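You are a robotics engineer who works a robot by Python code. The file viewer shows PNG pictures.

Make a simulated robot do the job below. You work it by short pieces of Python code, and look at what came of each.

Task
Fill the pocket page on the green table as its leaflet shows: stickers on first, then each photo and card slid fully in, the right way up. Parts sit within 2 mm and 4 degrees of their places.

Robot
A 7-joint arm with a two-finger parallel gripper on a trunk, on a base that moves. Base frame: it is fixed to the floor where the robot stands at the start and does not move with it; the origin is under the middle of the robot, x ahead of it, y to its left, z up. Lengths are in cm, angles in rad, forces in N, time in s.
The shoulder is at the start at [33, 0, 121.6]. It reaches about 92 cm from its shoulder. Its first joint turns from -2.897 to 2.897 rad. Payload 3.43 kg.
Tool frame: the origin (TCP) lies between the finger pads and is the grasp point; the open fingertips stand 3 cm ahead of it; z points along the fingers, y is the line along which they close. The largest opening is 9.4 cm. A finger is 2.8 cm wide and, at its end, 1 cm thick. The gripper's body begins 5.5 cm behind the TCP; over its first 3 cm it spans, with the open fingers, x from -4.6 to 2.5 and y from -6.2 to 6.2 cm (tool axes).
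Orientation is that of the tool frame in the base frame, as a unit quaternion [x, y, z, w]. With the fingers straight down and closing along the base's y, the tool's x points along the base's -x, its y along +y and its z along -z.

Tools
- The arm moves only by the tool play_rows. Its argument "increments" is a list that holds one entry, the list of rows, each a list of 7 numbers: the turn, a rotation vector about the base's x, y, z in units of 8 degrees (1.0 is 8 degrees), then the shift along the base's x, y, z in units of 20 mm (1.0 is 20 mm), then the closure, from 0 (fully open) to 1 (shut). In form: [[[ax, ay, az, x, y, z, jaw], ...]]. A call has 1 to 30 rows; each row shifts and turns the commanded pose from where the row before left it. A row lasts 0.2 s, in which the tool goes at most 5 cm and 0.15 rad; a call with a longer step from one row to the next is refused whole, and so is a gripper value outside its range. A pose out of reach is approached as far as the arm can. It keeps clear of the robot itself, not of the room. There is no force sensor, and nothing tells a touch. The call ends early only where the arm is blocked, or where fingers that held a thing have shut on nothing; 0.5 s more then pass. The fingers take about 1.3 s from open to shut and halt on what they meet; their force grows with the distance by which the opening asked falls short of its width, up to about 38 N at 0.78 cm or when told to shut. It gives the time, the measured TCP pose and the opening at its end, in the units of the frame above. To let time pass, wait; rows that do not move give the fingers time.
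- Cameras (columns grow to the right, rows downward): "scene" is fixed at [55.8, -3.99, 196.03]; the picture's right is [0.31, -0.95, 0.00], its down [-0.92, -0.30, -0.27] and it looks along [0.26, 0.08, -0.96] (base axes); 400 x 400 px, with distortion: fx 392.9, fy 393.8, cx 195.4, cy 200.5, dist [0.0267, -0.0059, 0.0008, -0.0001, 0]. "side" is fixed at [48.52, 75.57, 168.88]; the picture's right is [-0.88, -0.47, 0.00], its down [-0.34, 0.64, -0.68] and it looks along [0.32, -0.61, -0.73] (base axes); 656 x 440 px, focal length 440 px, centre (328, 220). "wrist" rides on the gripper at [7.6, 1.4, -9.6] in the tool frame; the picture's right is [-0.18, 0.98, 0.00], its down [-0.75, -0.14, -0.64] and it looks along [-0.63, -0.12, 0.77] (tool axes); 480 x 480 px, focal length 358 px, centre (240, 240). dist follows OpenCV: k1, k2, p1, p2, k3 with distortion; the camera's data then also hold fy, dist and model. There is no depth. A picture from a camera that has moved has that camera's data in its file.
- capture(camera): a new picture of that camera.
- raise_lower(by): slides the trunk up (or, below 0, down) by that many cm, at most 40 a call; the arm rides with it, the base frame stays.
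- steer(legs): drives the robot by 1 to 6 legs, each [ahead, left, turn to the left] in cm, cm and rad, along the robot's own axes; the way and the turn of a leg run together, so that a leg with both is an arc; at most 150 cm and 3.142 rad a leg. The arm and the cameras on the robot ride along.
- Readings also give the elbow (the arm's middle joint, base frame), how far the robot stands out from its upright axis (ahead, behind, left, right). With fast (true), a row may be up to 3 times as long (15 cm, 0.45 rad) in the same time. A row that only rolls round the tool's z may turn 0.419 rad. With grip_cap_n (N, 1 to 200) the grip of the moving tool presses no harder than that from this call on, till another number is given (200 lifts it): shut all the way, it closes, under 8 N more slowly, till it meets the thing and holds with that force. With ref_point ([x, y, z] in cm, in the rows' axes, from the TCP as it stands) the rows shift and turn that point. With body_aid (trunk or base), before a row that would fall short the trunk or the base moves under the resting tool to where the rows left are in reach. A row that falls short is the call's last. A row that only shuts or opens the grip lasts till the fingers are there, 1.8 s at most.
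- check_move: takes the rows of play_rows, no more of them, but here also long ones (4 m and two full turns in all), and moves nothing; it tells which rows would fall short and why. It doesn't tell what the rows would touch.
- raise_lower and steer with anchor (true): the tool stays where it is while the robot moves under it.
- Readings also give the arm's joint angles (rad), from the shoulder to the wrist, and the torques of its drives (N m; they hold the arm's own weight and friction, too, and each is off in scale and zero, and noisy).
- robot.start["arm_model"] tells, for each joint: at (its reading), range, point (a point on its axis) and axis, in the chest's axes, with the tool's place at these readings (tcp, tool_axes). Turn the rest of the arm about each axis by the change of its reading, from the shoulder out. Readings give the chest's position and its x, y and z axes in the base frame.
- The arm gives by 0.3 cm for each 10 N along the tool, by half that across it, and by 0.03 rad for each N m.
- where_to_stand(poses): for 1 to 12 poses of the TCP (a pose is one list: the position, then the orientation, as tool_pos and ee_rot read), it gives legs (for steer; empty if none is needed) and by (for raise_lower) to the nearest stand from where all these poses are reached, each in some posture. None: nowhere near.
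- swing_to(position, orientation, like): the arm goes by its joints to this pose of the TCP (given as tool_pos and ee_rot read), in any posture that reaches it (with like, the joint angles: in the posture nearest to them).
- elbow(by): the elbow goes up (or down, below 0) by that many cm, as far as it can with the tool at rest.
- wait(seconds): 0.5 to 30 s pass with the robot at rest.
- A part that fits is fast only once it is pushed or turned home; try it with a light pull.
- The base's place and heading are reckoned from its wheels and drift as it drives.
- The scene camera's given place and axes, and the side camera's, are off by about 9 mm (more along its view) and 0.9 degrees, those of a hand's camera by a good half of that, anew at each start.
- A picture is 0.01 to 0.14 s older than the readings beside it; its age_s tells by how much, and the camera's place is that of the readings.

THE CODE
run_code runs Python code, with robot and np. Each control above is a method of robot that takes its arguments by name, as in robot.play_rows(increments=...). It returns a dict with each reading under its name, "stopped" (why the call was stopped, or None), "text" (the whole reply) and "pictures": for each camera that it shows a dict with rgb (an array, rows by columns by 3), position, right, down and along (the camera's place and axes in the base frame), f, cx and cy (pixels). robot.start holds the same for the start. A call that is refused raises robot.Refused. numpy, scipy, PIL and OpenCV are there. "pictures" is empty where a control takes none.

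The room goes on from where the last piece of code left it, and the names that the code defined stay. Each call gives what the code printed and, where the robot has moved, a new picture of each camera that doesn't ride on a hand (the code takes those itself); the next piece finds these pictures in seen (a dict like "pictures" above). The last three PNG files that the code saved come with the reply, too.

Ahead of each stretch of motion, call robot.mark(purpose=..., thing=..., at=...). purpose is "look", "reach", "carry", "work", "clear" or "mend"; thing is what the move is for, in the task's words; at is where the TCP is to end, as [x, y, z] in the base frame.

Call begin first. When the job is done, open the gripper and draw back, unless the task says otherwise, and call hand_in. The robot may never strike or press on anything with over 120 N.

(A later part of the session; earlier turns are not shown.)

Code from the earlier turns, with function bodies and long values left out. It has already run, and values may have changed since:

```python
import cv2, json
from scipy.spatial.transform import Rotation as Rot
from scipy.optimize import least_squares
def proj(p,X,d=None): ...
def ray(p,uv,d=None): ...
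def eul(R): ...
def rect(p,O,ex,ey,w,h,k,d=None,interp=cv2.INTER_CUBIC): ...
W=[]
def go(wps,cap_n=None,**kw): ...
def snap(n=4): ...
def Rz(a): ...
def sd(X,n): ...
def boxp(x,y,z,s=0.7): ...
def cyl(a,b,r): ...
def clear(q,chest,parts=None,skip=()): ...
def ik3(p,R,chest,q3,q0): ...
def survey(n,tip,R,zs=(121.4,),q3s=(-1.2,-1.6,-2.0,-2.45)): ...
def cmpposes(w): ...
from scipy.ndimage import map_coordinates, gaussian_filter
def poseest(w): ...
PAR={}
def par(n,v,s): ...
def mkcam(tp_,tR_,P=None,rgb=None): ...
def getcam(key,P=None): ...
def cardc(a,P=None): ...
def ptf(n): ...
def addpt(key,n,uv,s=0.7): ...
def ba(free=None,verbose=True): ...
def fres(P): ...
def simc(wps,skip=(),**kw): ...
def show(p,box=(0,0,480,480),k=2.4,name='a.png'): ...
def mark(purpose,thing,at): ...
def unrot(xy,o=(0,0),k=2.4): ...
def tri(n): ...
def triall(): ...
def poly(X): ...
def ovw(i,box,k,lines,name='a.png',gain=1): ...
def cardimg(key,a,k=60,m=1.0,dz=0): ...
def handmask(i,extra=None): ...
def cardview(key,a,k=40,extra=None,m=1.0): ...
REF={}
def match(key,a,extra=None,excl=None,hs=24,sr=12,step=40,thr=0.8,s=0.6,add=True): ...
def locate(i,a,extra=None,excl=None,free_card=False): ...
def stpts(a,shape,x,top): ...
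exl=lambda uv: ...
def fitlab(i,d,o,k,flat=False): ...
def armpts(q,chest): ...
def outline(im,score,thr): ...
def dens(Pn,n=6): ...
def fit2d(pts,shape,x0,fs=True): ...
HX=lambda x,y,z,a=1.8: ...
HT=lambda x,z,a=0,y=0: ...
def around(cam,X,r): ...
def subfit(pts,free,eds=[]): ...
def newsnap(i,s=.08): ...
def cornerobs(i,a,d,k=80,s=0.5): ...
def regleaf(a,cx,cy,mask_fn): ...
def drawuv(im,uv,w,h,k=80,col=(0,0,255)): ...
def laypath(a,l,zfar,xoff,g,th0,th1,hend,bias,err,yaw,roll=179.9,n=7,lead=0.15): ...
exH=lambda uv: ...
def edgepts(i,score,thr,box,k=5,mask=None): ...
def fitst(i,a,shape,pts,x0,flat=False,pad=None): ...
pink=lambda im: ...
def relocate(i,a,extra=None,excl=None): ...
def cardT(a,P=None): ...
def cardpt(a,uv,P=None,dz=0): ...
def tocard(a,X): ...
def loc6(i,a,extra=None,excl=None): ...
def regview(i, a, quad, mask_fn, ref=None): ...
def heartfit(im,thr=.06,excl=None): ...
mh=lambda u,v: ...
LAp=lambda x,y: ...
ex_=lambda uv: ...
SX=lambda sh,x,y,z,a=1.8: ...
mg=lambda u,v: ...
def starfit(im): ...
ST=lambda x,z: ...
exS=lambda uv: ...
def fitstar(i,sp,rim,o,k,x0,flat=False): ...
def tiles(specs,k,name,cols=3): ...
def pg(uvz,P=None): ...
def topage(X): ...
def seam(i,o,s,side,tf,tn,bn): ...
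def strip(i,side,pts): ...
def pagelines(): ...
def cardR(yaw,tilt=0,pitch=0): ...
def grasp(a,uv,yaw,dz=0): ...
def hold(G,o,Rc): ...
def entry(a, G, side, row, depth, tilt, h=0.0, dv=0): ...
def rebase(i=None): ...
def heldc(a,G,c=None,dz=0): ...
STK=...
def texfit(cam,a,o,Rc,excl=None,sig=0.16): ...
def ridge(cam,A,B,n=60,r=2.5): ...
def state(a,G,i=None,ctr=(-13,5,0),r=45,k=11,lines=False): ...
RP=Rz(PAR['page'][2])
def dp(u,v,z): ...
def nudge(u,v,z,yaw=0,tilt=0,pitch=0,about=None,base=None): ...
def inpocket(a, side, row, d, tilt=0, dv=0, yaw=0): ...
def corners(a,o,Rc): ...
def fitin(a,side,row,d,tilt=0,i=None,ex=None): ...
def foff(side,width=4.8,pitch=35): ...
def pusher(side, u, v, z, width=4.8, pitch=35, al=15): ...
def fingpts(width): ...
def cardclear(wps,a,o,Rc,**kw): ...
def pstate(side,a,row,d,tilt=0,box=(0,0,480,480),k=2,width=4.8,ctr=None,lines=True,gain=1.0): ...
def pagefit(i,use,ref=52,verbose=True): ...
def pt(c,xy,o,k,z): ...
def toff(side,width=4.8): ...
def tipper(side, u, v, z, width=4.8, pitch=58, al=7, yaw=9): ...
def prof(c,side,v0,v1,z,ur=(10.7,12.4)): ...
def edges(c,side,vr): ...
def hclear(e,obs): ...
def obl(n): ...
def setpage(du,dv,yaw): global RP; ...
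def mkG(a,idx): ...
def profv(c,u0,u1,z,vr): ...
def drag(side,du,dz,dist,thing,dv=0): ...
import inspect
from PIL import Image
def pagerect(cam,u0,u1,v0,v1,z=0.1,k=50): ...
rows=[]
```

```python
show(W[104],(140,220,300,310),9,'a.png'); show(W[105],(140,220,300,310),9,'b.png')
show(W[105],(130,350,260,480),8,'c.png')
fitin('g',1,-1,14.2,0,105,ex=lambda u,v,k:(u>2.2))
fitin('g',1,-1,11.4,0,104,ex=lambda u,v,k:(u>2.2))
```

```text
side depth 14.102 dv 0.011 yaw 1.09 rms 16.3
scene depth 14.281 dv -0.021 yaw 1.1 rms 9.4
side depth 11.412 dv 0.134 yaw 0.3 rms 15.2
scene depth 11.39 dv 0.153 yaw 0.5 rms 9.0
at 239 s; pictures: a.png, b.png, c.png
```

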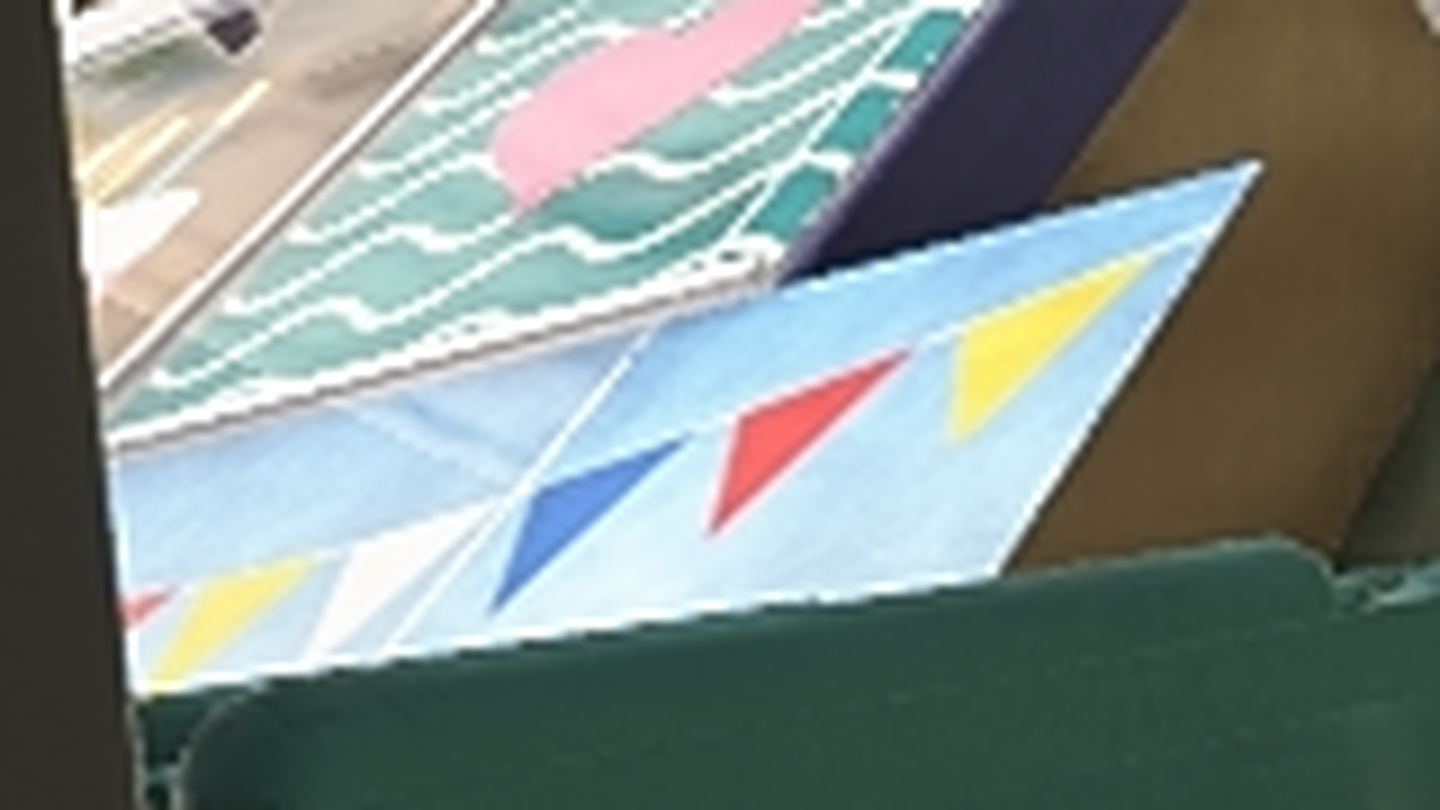

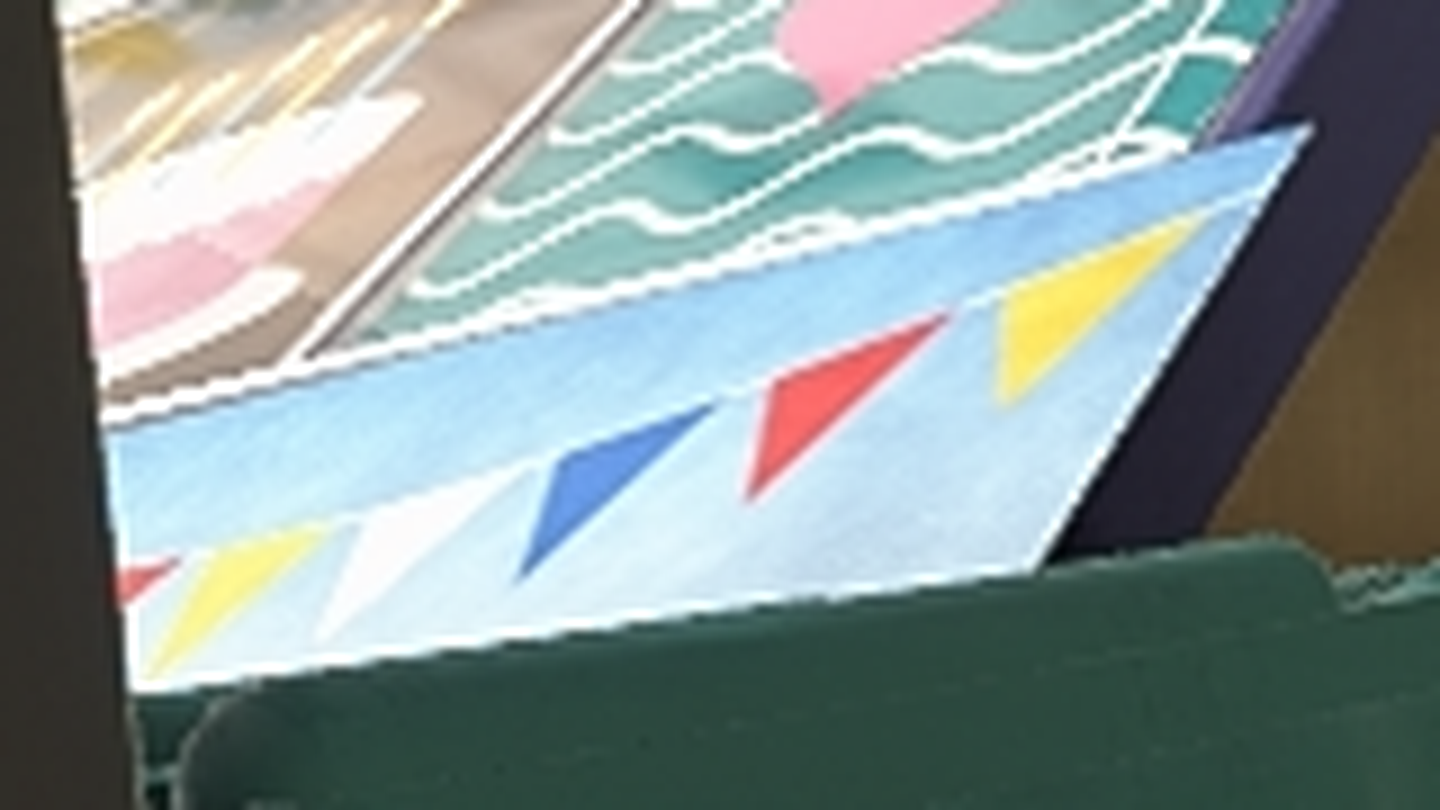

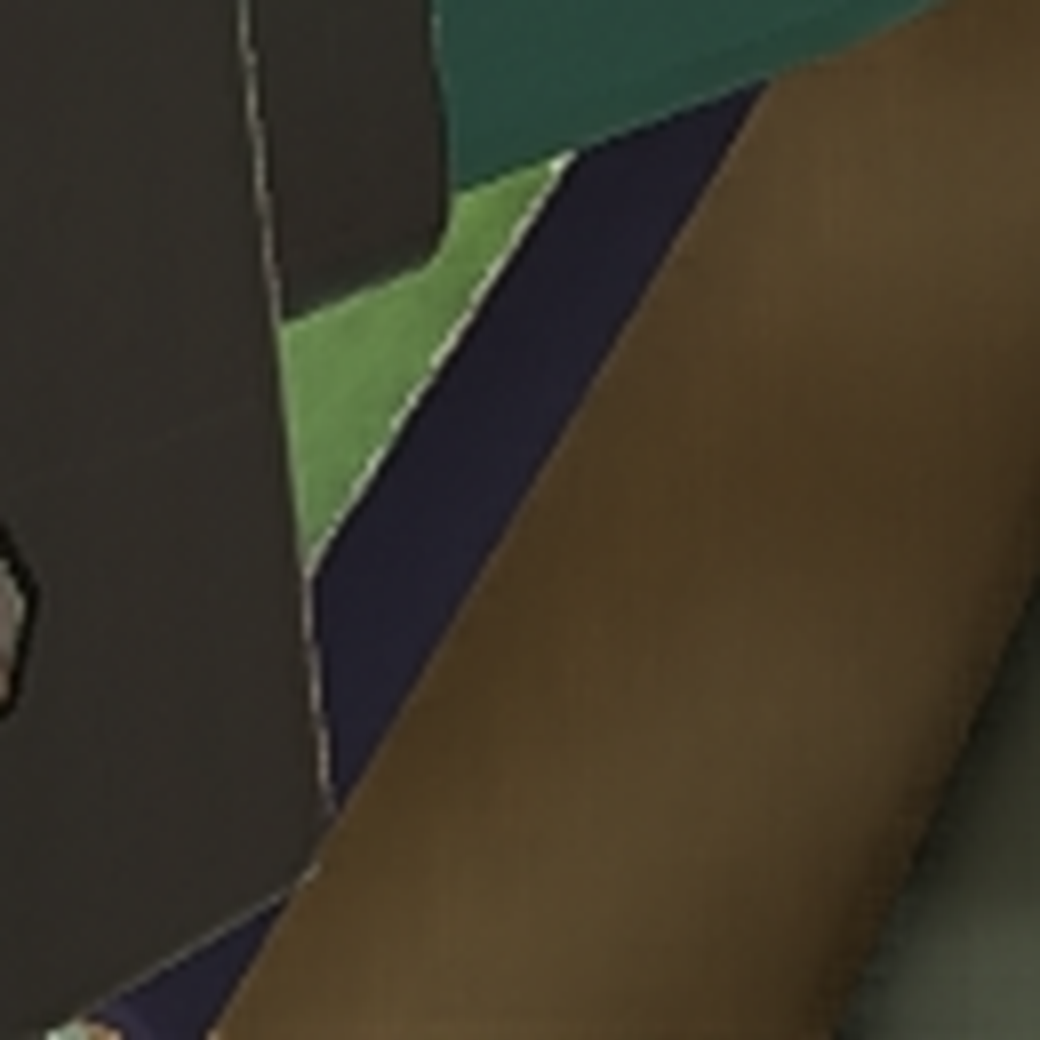

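```python
w=nudge(1.6,0,0)
mark('mend','garden photo',w[0])
go([w],v=0.4)
snap()
c=getcam(('w',106)); print(topage(c['tp']+c['tR']@foff(1,4.66)),eul(c['tR']))
fitin('g',1,-1,14.2,0,106,ex=lambda u,v,k:(u>2.2))
show(W[106],(140,220,300,310),9,'a.png')
rows=[]
for kk in ('side','scene'):
    rows.append(np.hstack([pagerect(getcam((kk,i)),-14,18,-13,15,0.1,22) for i in (105,106)]))
Image.fromarray(np.vstack(rows)).save('b.png')
```

```text
t 240.8 stop None pos [87.3  -3.38 90.69] err [ 0.055  0.008 -0.026] eul [   2.954   35.045 -177.685] rerr [-0.107  0.064  0.126] w 4.7
   q [1.182, 1.175, -2.068, 2.087, 0.009, -1.007, -0.127] tau [-0.09, 14.53, 8.53, 3.41, -1.46, 0.19, 0.1] elbow [48.71, -29.75, 105.52] chest [33.03, 0.04, 121.74]
snap 106
[[13.695 -4.051 -1.13 ]] [   2.977   35.078 -177.708]
side depth 14.059 dv -0.004 yaw 1.65 rms 16.1
scene depth 14.126 dv -0.016 yaw 1.51 rms 9.7
at 241 s; pictures: scene, side, a.png, b.png
```

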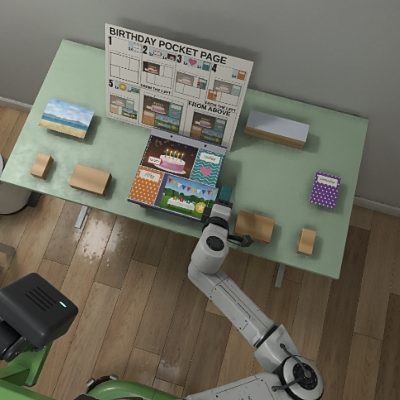

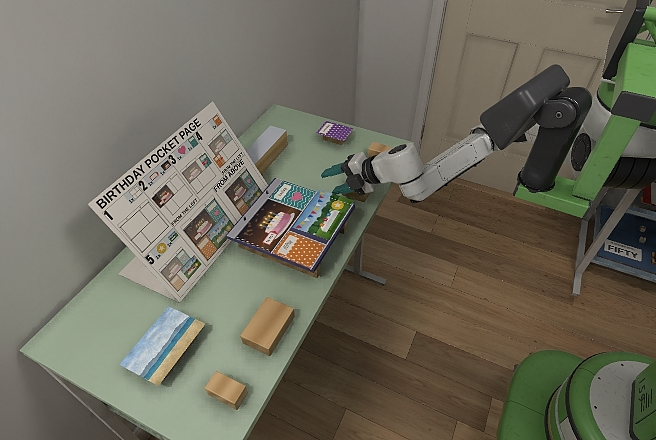

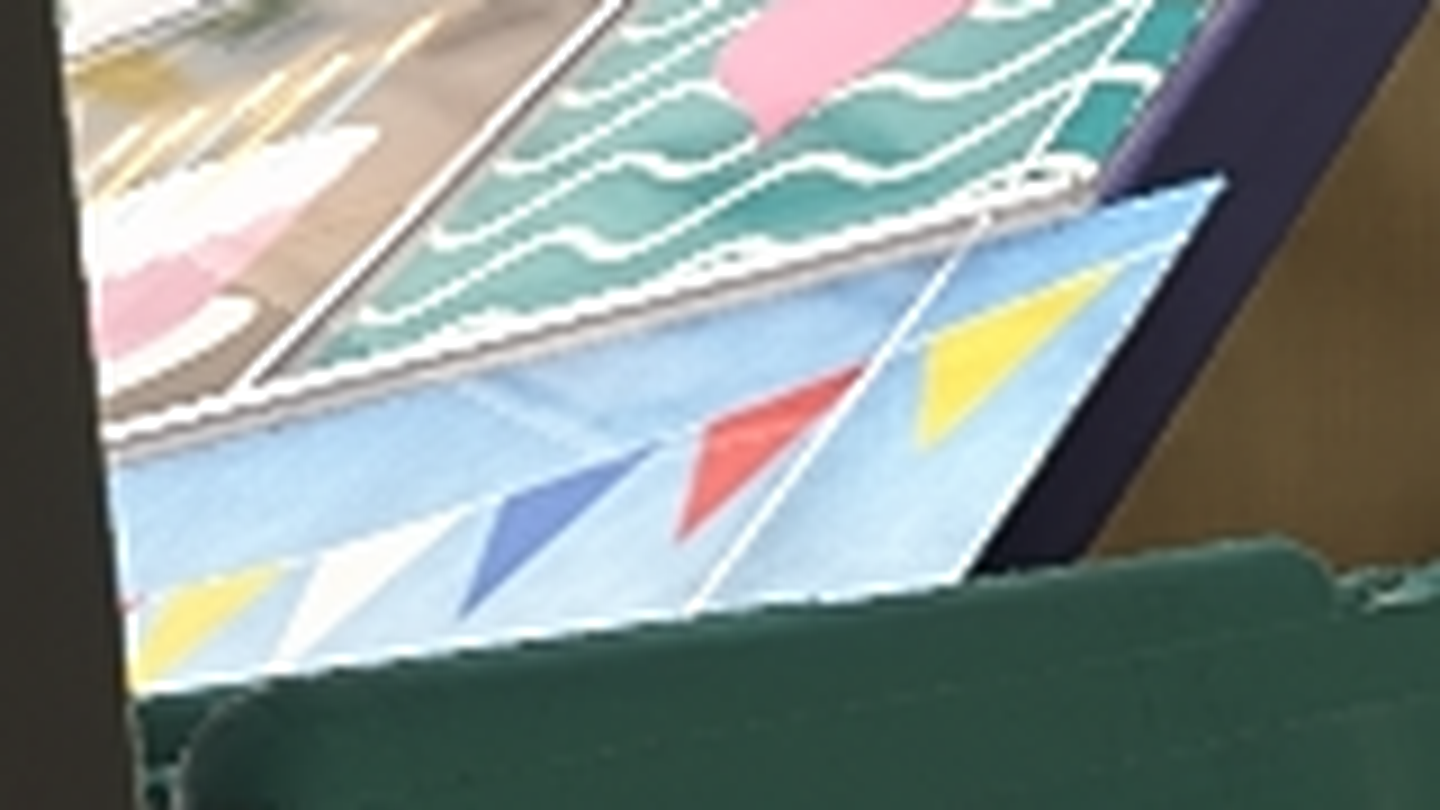

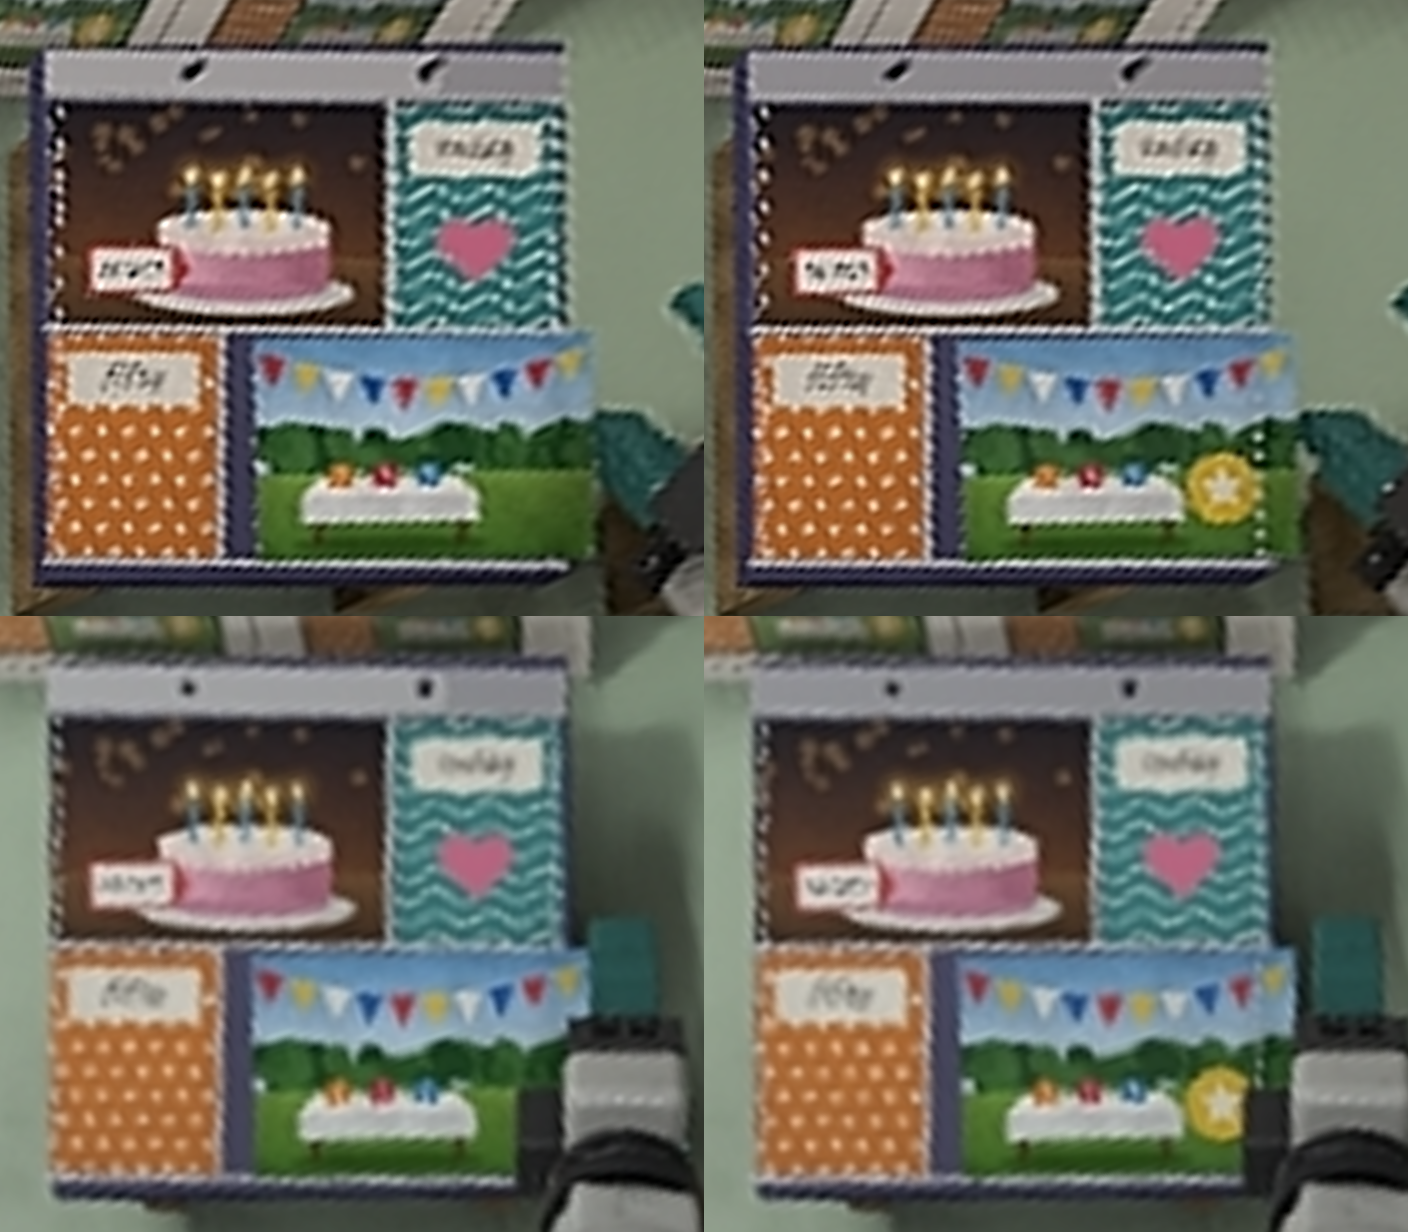

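```python
print(PAR['page'],PAR['pgeo'],PAR['csz'])
for i in (104,105,106):
    print('--',i)
    fitin('c',-1,1,15.52,0,i); fitin('t',1,1,7.84,0,i); fitin('o',-1,-1,7.9,0,i)
c=getcam(('w',106))
Image.fromarray(pagerect(c,4,14.5,-5,2,0.09,130)).save('a.png')
c=getcam(('w',104))
Image.fromarray(pagerect(c,6,16.5,-5,2,0.09,130)).save('b.png')
```

```text
[91.363 11.957  1.5   87.547] [11.829 10.605  0.109  0.227  0.602  3.809] [15.22  7.61 10.17]
-- 104
side depth 15.493 dv -0.101 yaw 0.13 rms 14.4
scene depth 15.544 dv -0.076 yaw 0.24 rms 7.8
side depth 7.851 dv -0.011 yaw 1.09 rms 22.7
scene depth 7.822 dv 0.009 yaw 0.93 rms 8.1
side depth 7.884 dv 0.024 yaw 0.42 rms 15.3
scene depth 7.912 dv 0.02 yaw 0.4 rms 6.2
-- 105
side depth 15.4 dv -0.074 yaw -0.25 rms 14.7
scene depth 15.423 dv -0.058 yaw -0.19 rms 7.5
side depth 7.949 dv -0.085 yaw 0.61 rms 23.4
scene depth 7.914 dv -0.072 yaw 0.52 rms 8.4
side depth 7.719 dv 0.065 yaw -0.2 rms 15.4
scene depth 7.714 dv 0.068 yaw -0.09 rms 5.9
-- 106
side depth 15.44 dv -0.117 yaw 0.11 rms 14.0
scene depth 15.488 dv -0.096 yaw 0.19 rms 7.4
side depth 7.901 dv -0.041 yaw 1.07 rms 22.5
scene depth 7.856 dv -0.019 yaw 0.85 rms 8.5
side depth 7.819 dv 0.003 yaw 0.32 rms 15.3
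scene depth 7.85 dv 0.001 yaw 0.3 rms 6.0
at 241 s; pictures: a.png, b.png
```

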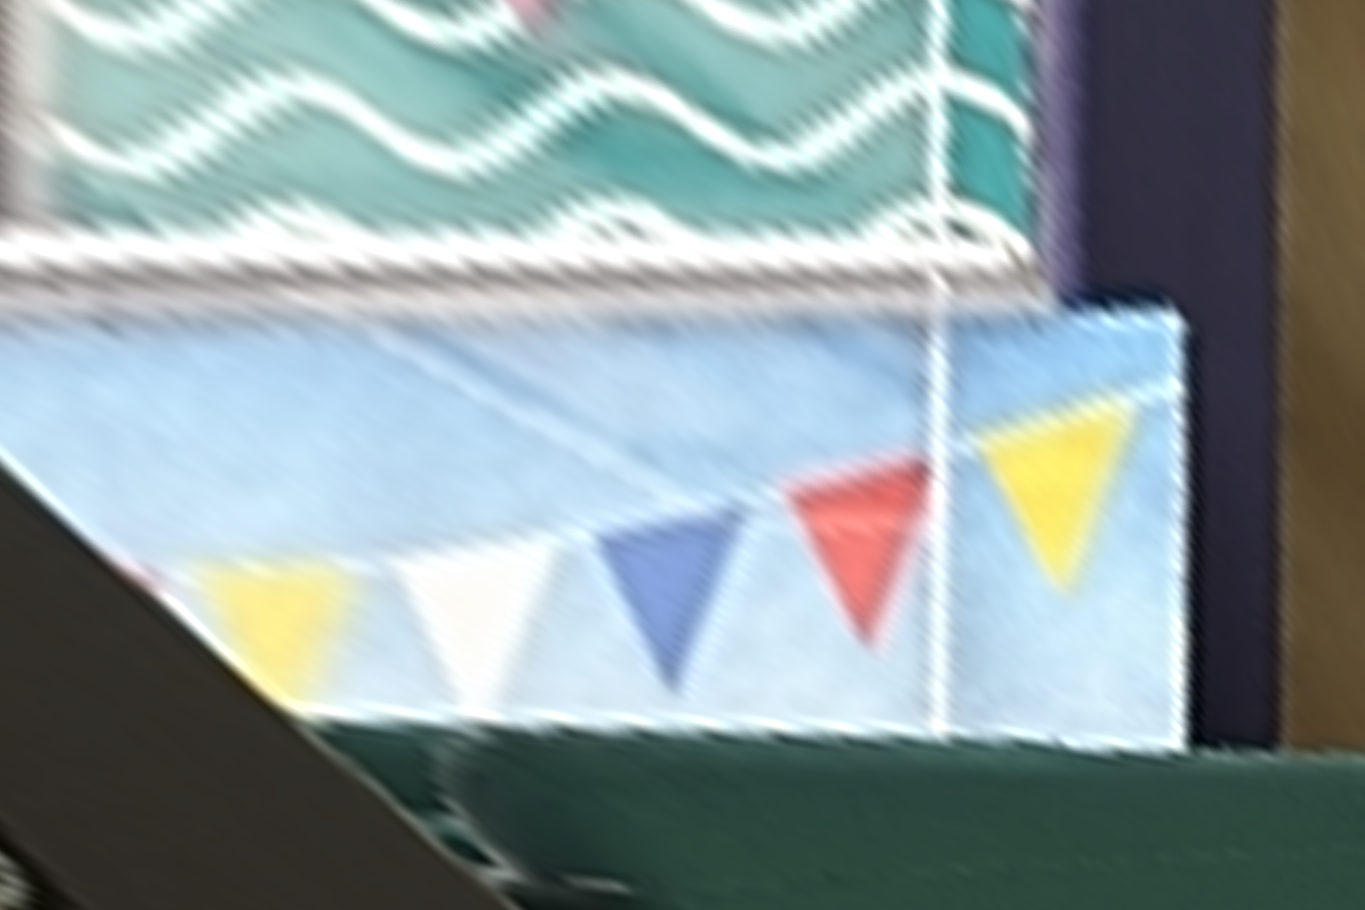

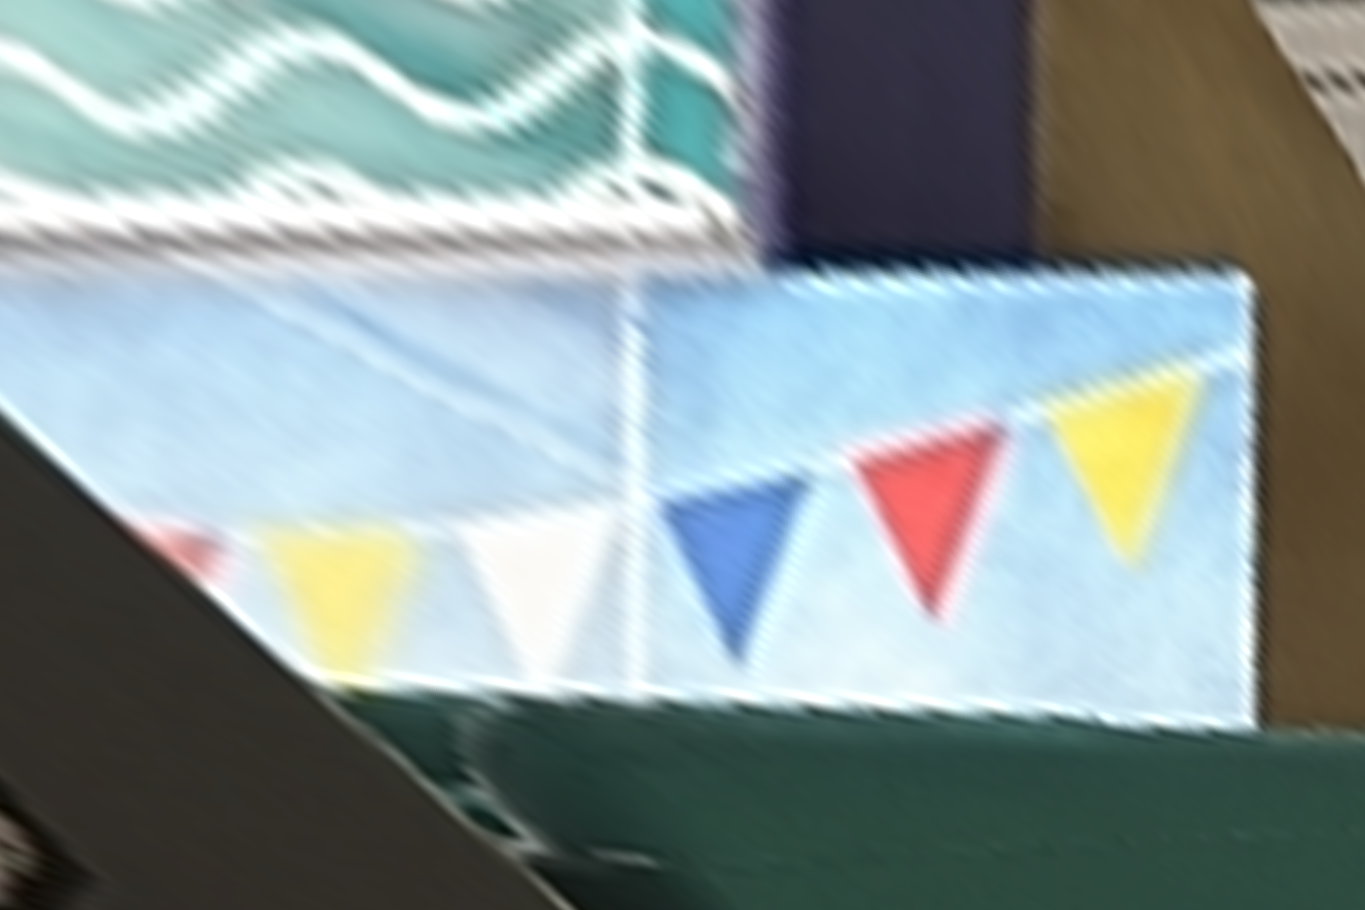

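```python
setpage(-0.075-0.052,0.003-0.02,-0.37-0.06)
X=pg((-2.4,-10.4,0.1))
L=[]
for i in range(len(W)):
    try: c=getcam(('w',i))
    except Exception as e: continue
    q=proj(c,X)[0]; d=X[0]-c['position']
    if d@c['along']>0 and (q>5).all() and (q<475).all(): L.append((i,round(np.linalg.norm(d),1),q.round(),round(-d[2]/np.linalg.norm(d),2)))
for l in L: print(l)
```

```text
(8, np.float64(34.5), array([299., 442.]), np.float64(0.27))
(40, np.float64(26.5), array([442., 326.]), np.float64(0.62))
at 241 s; pictures: none, as the robot has not moved
```

```python
Image.fromarray(np.vstack([pagerect(getcam(('w',i)),-8,13,-12,1,0.1,50) for i in (8,40)])).save('a.png')
rows=[]
for kk in ('side','scene'):
    rows.append(np.hstack([pagerect(getcam((kk,i)),-6,14,-12,1,0.1,38) for i in (52,106)]))
Image.fromarray((np.vstack(rows)*1.3).clip(0,255).astype(np.uint8)).save('b.png')
for i in range(53,107):
    c=getcam(('w',i)); r=W[i]['r']
    print(i,round(W[i]['t'],1) if 't' in W[i] else '',topage(c['tp'])[0].round(2),eul(c['tR']).round(1),round(W[i]['w'],2),(topage(c['tp'])[0]-topage(W[i]['cmd'][0])[0]).round(2))
```

```text
Traceback (most recent call last):
  File "code166", line 8, in <module>
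    print(i,round(W[i]['t'],1) if 't' in W[i] else '',topage(c['tp'])[0].round(2),eul(c['tR']).round(1),round(W[i]['w'],2),(topage(c['tp'])[0]-topage(W[i]['cmd'][0])[0]).round(2))
            ~~~~~^^^^^^^^^^^^^
TypeError: type NoneType doesn't define __round__ method
at 241 s; pictures: a.png, b.png
```

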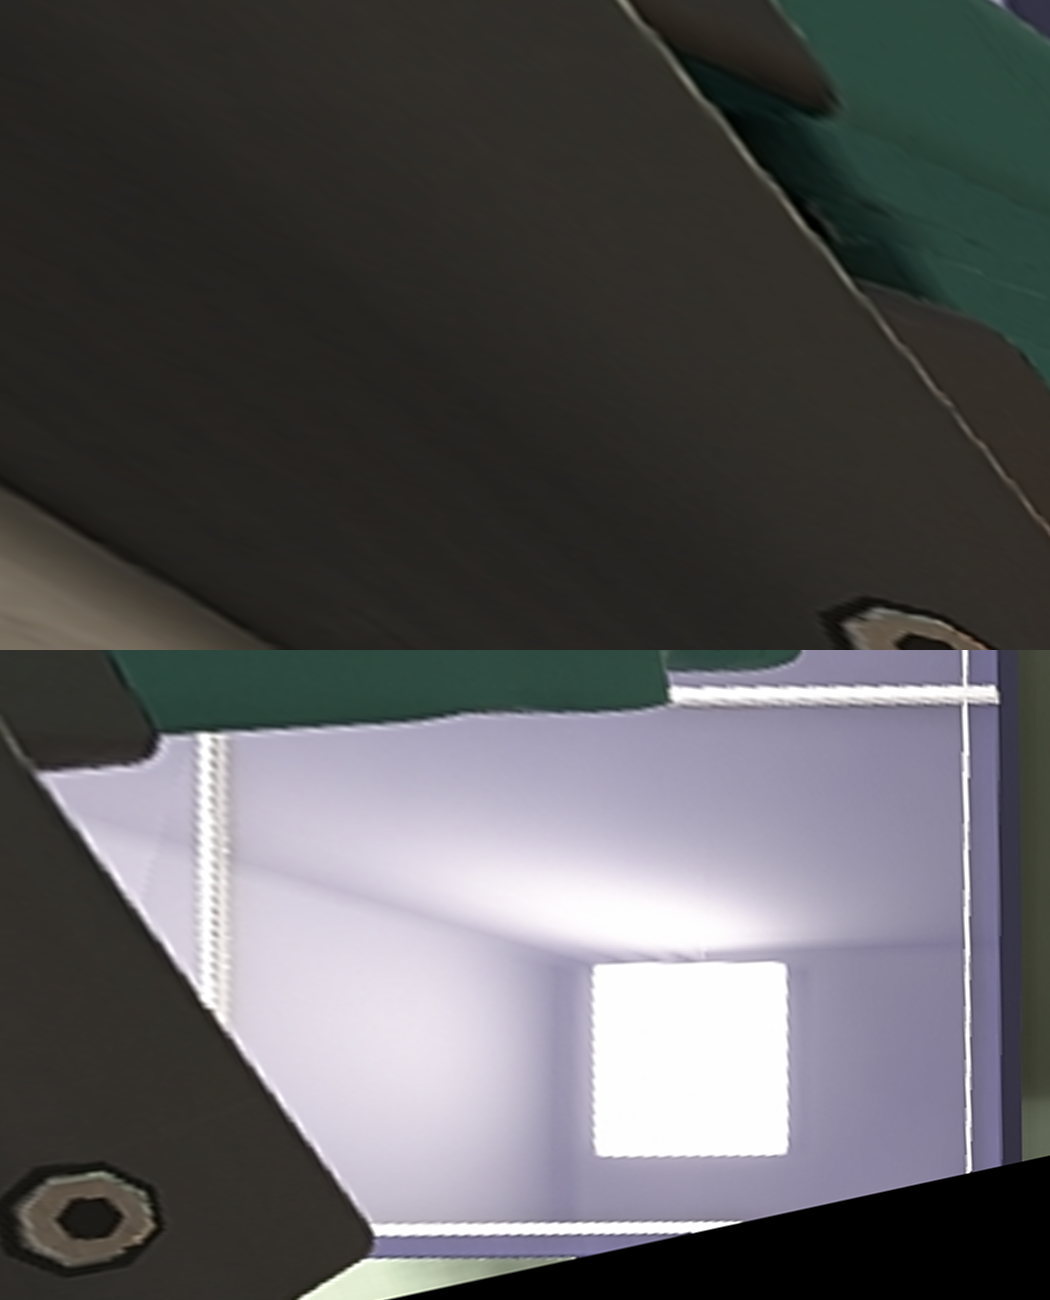

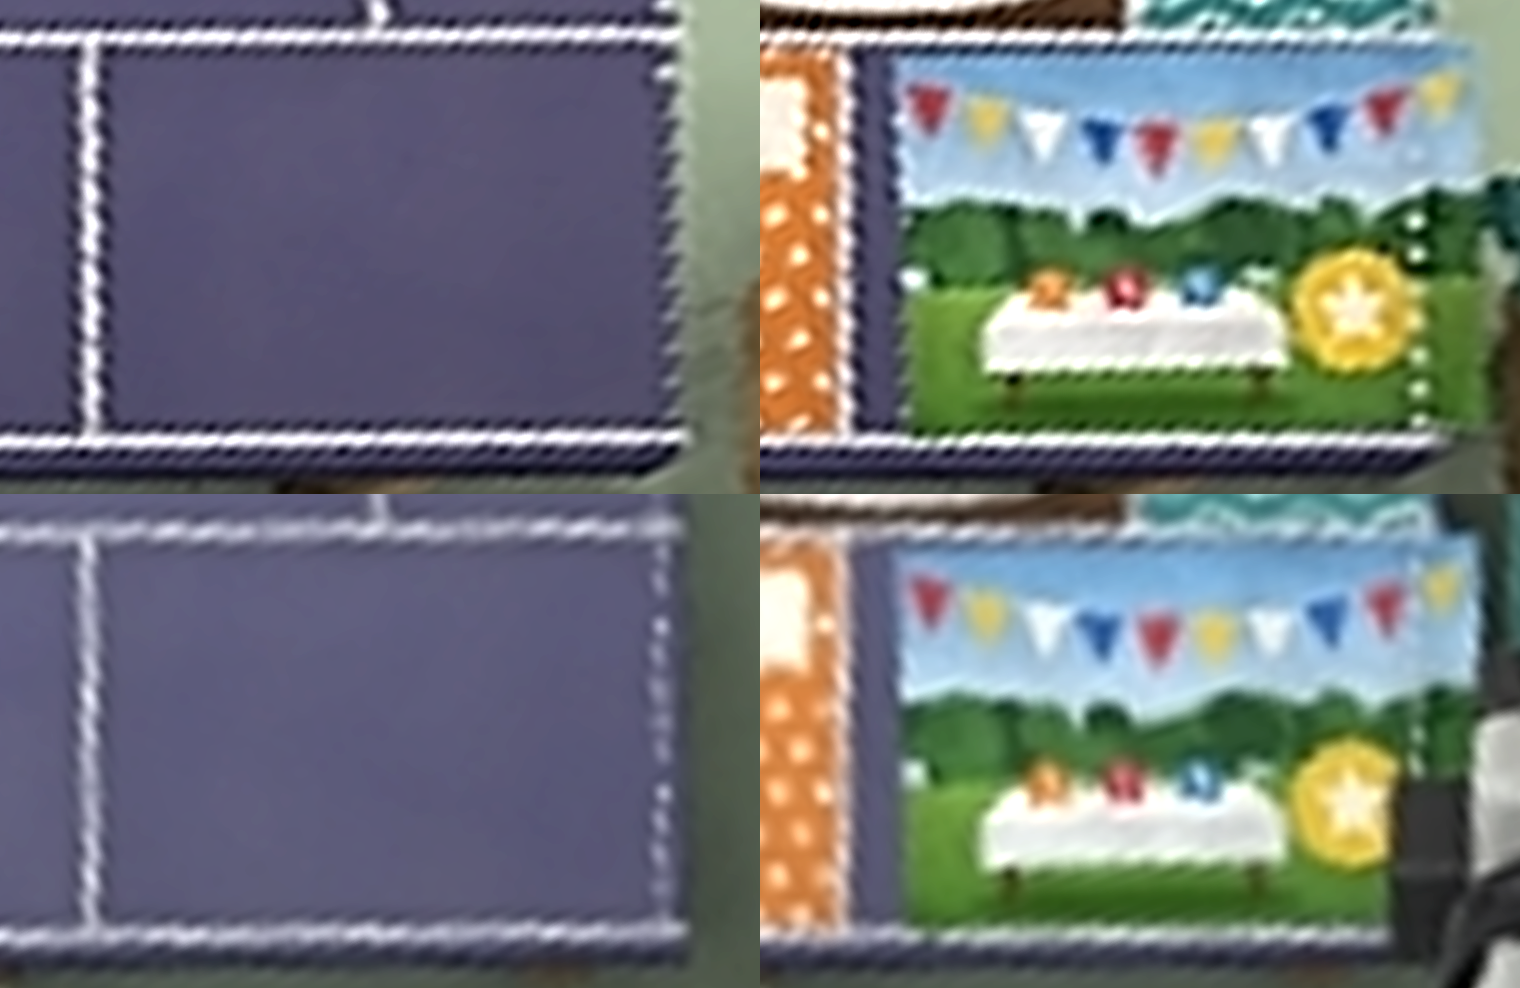

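```python
def fit6(i,a,side,row,d,ex,sig=0.16,bend=False):
    o,Rc=inpocket(a,side,row,d,0); ref,rm,(w,h)=REF[a]; rb=gaussian_filter(ref.astype(float),(sig*40,sig*40,0)); rm=cv2.erode(rm,np.ones((25,25),np.uint8))
    D=[]
    for kk in ('side','scene'):
        cam=getcam((kk,i)); X=np.array([(5,w,0),(5,-w,0),(-5,-w,0),(-5,w,0)])@Rc.T+o; q=proj(cam,X); lo=q.min(0).astype(int); hi=q.max(0).astype(int)+1
        px=np.array(np.meshgrid(np.arange(lo[0],hi[0]),np.arange(lo[1],hi[1]))).reshape(2,-1).T
        t,dd=ray(cam,px+.5); n=Rc[:,2]; L=(t+dd*(((o-t)@n)/(dd@n))[:,None]-o)@Rc; u,v=-L[:,1],L[:,0]
        m=(np.abs(u)<w-0.5)&(np.abs(v)<4.55)&~STK[a](u,v)&~ex(u,v,kk)&(np.abs(u-side*(d-w-0.6))>0.35)
        m[m]=rm[((h-v[m])*40).astype(int),((u[m]+w)*40).astype(int)]>0
        D.append((t,dd[m],cam['rgb'][px[m,1],px[m,0]].astype(float),u[m],v[m])); 
    def f(x):
        R=Rc@Rot.from_rotvec(np.radians([x[4],x[5],x[3]])).as_matrix(); oo=o+dp(*x[:3]); out=[]
        for t,dd,I,u0,v0 in D:
            n=R[:,2]; hz=x[6]*(1-(u0/w)**2) if bend else 0
            L=(t+dd*(((oo-t)@n+hz)/(dd@n))[:,None]-oo)@R; u,v=-L[:,1],L[:,0]
            A=np.stack([map_coordinates(rb[...,c],[(h-v)*40-.5,(u+w)*40-.5],order=1) for c in range(3)],1)/255
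            A=np.c_[A,A**2,np.ones(len(A)),u0,v0,u0*v0,u0*u0,v0*v0]; out.append((A@np.linalg.lstsq(A,I,rcond=None)[0]-I).ravel())
        return np.concatenate(out)
    n=7 if bend else 6
    s=least_squares(lambda x:f(x-1),np.ones(n),diff_step=.01,loss='soft_l1',f_scale=8,x_scale=[.1,.1,.1,1,1,1,.1][:n]); x=s.x-1
    R=Rc@Rot.from_rotvec(np.radians([x[4],x[5],x[3]])).as_matrix(); oo=o+dp(*x[:3])
    print(i,x,[ (d_[3].min().round(1),d_[3].max().round(1)) for d_ in D]); print(topage(corners(a,oo,R)))
    return oo,R
for i,d in ((104,11.35),(105,14.2),(106,14.05)):
    fit6(i,'g',1,-1,d,lambda u,v,k:(u>3.2)&(k=='scene')&((v<0.6)|(u>5.8)))
for i in range(53,107):
    c=getcam(('w',i))
    print(i,topage(c['tp'])[0].round(2),eul(c['tR']).round(1),round(W[i]['w'],2),(topage(c['tp'])[0]-topage(W[i]['cmd'][0])[0]).round(2))
```

```text
104 [ 0.011  0.169 -0.018  0.138 -0.33  -0.039] [(np.float64(-8.1), np.float64(8.1)), (np.float64(-8.1), np.float64(5.8))]
[[  0.478  -0.067  -0.014]
 [ 15.698  -0.03    0.074]
 [ 15.722 -10.2     0.067]
 [  0.502 -10.237  -0.021]]
105 [-0.002 -0.054  0.184  1.013  0.053 -0.052] [(np.float64(-8.1), np.float64(8.1)), (np.float64(-8.1), np.float64(5.8))]
[[ -2.462  -0.407   0.241]
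 [ 12.756  -0.138   0.227]
 [ 12.936 -10.306   0.218]
 [ -2.282 -10.576   0.231]]
106 [-0.008 -0.02   0.066  1.453  0.139  0.625] [(np.float64(-8.1), np.float64(8.1)), (np.float64(-8.1), np.float64(5.8))]
[[ -2.356  -0.433   0.075]
 [ 12.859  -0.047   0.036]
 [ 13.118 -10.213   0.147]
 [ -2.098 -10.599   0.186]]
53 [-28.24  -1.29   2.72] [ -18.4    1.6 -176.5] 0.0 [0.1  0.06 0.14]
54 [-27.21  -1.44   1.2 ] [ -18.4    1.3 -176.1] 0.0 [-0.06 -0.02 -0.03]
55 [-26.56  -1.35   1.23] [ -17.9    1.3 -176.1] 0.0 [-0.06  0.04 -0.06]
56 [-25.79  -1.55   1.09] [ -17.8    1.4 -176.1] 0.0 [-0.1  -0.07 -0.05]
57 [-24.37  -1.36   1.12] [ -18.4    1.4 -176.1] 0.0 [-0.05  0.02 -0.01]
58 [-24.34  -1.34   1.05] [ -18.4    1.6 -176.3] 4.79 [-0.03  0.05 -0.09]
59 [-25.62   5.12   2.84] [  11.8   33.4 -162. ] 4.79 [ 0.09 -0.04 -0.04]
60 [-21.14   5.18   3.96] [  12.4   33.7 -161.8] 4.79 [-0.03 -0.01  0.11]
61 [-23.     5.6    2.89] [  0.4  34.9 177.7] 4.79 [-0.1  -0.08 -0.08]
62 [-19.4    5.63   3.1 ] [  0.5  35.  177.8] 4.79 [ 0.05 -0.05  0.  ]
63 [-13.41   5.94   3.33] [  0.3  34.8 177.2] 4.79 [-0.01  0.09  0.06]
64 [-13.37   1.74   1.89] [   4.1   57.6 -166.9] 4.79 [ 0.04 -0.05 -0.  ]
65 [-13.     1.7    1.45] [   4.    57.4 -167.2] 4.82 [-0.09 -0.04  0.12]
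66 [-12.92   1.7    2.14] [   4.    57.6 -167. ] 4.79 [-0.07 -0.05  0.  ]
67 [-38.59 -16.46  -4.05] [   7.1   -0.3 -179.9] 1.79 [-0.08  0.08 -0.12]
68 [-38.79 -13.84  -3.9 ] [   7.2    0.2 -180. ] 1.79 [-0.   -0.09  0.07]
69 [-38.83 -13.84  -3.95] [  7.3   0.1 179.9] 0.01 [-0.04 -0.1   0.02]
70 [20.09 -1.28  1.81] [  7.1   0.7 173.3] 0.01 [-0.01 -0.01  0.05]
71 [18.64 -1.45  1.  ] [  7.6   0.6 172.8] 0.01 [-0.06 -0.16  0.02]
72 [18.42 -1.32  0.92] [  7.6   0.6 172.8] 0.01 [ 0.02 -0.14  0.06]
73 [17.63 -1.35  0.75] [  7.4   0.5 173.7] 0.01 [ 0.06 -0.12  0.03]
74 [16.23 -1.35  0.31] [  7.4   0.5 176.6] 0.01 [-0.02 -0.09 -0.08]
75 [16.23 -1.32  0.29] [  7.4   0.5 176.7] 3.18 [-0.02 -0.06 -0.1 ]
76 [19.21  6.43  2.74] [   3.7   34.8 -177.5] 4.8 [ 0.11 -0.08 -0.02]
77 [16.3   6.42  3.26] [   3.4   35.2 -177.7] 4.8 [0.   0.01 0.11]
78 [13.44  6.47  3.37] [   3.4   35.2 -177.7] 4.8 [-0.08  0.05  0.12]
79 [13.68  1.93  1.75] [ -0.4  57.4 166.8] 4.8 [ 0.05 -0.08 -0.14]
80 [13.22  2.    1.46] [ -0.4  57.1 167. ] 4.79 [0.08 0.07 0.22]
81 [13.16  2.    2.3 ] [ -0.4  57.3 166.9] 4.79 [0.01 0.07 0.13]
82 [ 37.37 -16.01  -4.07] [-17.6  -0.2 179.9] 2.07 [-0.13 -0.06 -0.12]
83 [ 38.34 -13.35  -3.98] [ -18.3    0.2 -179.7] 2.07 [-0.08 -0.04  0.01]
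84 [ 38.47 -13.3   -3.94] [ -18.3    0.2 -179.7] 0.0 [0.05 0.01 0.05]
85 [-19.65 -11.98   0.53] [ -18.6    1.2 -178.1] 0.0 [ 0.19  0.06 -0.03]
86 [-18.97 -12.11   0.47] [ -18.6    0.8 -177.7] 0.0 [ 0.17  0.01 -0.  ]
87 [-18.18 -11.98   0.29] [ -18.6    0.7 -177.7] 0.0 [-0.06  0.1  -0.01]
88 [-14.77 -12.07   0.05] [ -18.6   -0.1 -179.8] 0.0 [-0.04  0.01 -0.06]
89 [-16.84  -4.66   3.16] [  0.2  35.1 177.2] 4.83 [ 0.03 -0.02  0.09]
90 [-13.23  -4.49   3.12] [  0.2  35.  177.2] 4.83 [ 0.1   0.12 -0.05]
91 [-13.36  -6.65   1.93] [   4.4   57.1 -166.5] 4.83 [-0.04 -0.13  0.04]
92 [-12.9   -6.54   1.42] [   4.3   57.4 -166.8] 4.84 [-0.02  0.04  0.1 ]
93 [-12.75  -6.47   1.49] [   3.    57.3 -166.7] 4.84 [0.   0.03 0.17]
94 [-13.14  -5.27   1.84] [   2.6   57.5 -166.8] 4.83 [ 0.03  0.03 -0.03]
95 [-12.97  -5.06   2.17] [   2.7   57.5 -166.7] 4.84 [-0.04  0.09  0.02]
96 [-20.63 -16.71  -4.06] [ -17.2   -0.1 -180. ] 2.02 [ 0.03 -0.14 -0.08]
97 [-19.67 -13.91  -3.88] [ -17.2    0.  -180. ] 2.02 [0.09 0.06 0.1 ]
98 [-19.67 -13.91  -3.95] [-17.2   0.1 179.9] 0.01 [0.09 0.06 0.03]
99 [ 26.57 -11.74   0.84] [-16.7  -0.6 178. ] 0.01 [0.   0.02 0.08]
100 [ 25.69 -11.69   0.58] [-16.6  -0.6 178. ] 0.01 [-0.01  0.1   0.03]
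101 [ 24.65 -11.85   0.46] [-16.6  -0.6 178.2] 0.01 [-0.05  0.05  0.01]
102 [ 19.13 -12.03   0.19] [-16.8   0.2 179.4] 0.01 [-0.06  0.01  0.12]
103 [ 14.18 -12.     0.03] [ -17.5    0.3 -179.9] 0.01 [-0.1   0.13  0.06]
104 [17.71 -4.36  3.21] [   2.9   35.1 -177.4] 4.66 [-0.12  0.01  0.09]
105 [14.25 -4.39  3.25] [   2.4   35.1 -178.5] 4.66 [0.56 0.09 0.08]
106 [15.27 -4.41  3.14] [   3.    35.1 -177.7] 4.7 [-0.02  0.07 -0.03]
at 241 s; pictures: none, as the robot has not moved
```

```python
for i in (104,106):
    c=getcam(('w',i)); print('==',i,topage(c['position']))
    for u0,u1 in [(4.2,5),(6.2,7),(8.2,9),(10,10.8),(11.35,11.7),(12.3,12.9),(14.5,15.3)]:
        print(u0,u1,profv(c,u0,u1,0.05,(-0.9,0.6)))
    for v0,v1 in [(-0.85,-0.5),(-2,-1.4),(-3.4,-2.8),(-8.6,-8.2),(-9.4,-9.0),(-10,-9.6)]:
        print(v0,v1,[(float(a),b) for a,b in prof(c,1,v0,v1,0.05,(10.7,16)) if abs(b)>3])
c=getcam(('w',106))
Image.fromarray(pagerect(c,8,15,-12,1,0.05,80)).save('a.png')
show(W[106],(130,350,260,480),8,'c.png')
```

```text
== 104 [[ 25.426 -13.175   6.611]]
4.2 5 [(-0.21, 4), (-0.06, 4), (-0.04, 4), (0.37, 10), (0.56, -5)]
6.2 7 [(0.15, -4), (0.35, 9), (0.57, -4)]
8.2 9 [(-0.01, 2), (0.16, -7), (0.34, 11), (0.55, -3)]
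10 10.8 [(-0.36, -2), (-0.23, -2), (-0.01, 4), (0.16, -6), (0.32, 10), (0.57, -5)]
11.35 11.7 [(-0.18, -3), (-0.02, 4), (0.16, -4), (0.38, 5), (0.57, -3)]
12.3 12.9 [(-0.16, 2), (0.01, -20)]
14.5 15.3 [(-0.82, 4), (-0.69, -3), (-0.15, 2), (0.01, -17)]
-0.85 -0.5 [(10.76, 4), (10.91, -6), (15.64, -23)]
-2 -1.4 [(11.07, -4), (12.1, 5), (12.69, -7), (13.51, 7), (14.37, -5), (14.91, 4), (15.64, -27)]
-3.4 -2.8 [(11.73, 4), (15.65, -28)]
-8.6 -8.2 [(15.54, 10), (15.7, -18)]
-9.4 -9.0 [(15.62, 9), (15.7, -21)]
-10 -9.6 []
== 106 [[ 23.008 -13.189   6.567]]
4.2 5 [(-0.44, -4), (-0.29, 3), (-0.12, -5), (0.07, 9), (0.34, -9), (0.56, 2)]
6.2 7 [(-0.43, -2), (-0.28, 3), (-0.12, -7), (0.07, 11), (0.31, -4), (0.46, -4)]
8.2 9 [(-0.49, -2), (-0.3, 3), (-0.12, -6), (0.06, 11), (0.27, -4), (0.4, 2), (0.55, -8)]
10 10.8 [(-0.5, -2), (-0.28, 4), (-0.11, -6), (0.05, 11), (0.31, -8), (0.53, -2)]
11.35 11.7 [(-0.5, -3), (-0.29, 5), (-0.14, -4), (0.05, 9), (0.25, -8), (0.36, 8), (0.53, -14)]
12.3 12.9 [(-0.87, -3), (-0.43, 2), (-0.27, -20)]
14.5 15.3 []
-0.85 -0.5 [(11.14, 9), (11.26, -9), (13.09, -26), (13.83, 4)]
-2 -1.4 [(11.13, 11), (11.27, -7), (11.73, -5), (12.45, 4), (13.12, -28), (13.84, 6)]
-3.4 -2.8 [(11.15, 5), (11.27, -7), (13.12, -34), (13.85, 7)]
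-8.6 -8.2 [(13.3, -5), (13.9, 8)]
-9.4 -9.0 [(13.11, 9), (13.19, -25), (13.9, 7)]
-10 -9.6 [(13.91, 7)]
at 241 s; pictures: a.png, c.png
```

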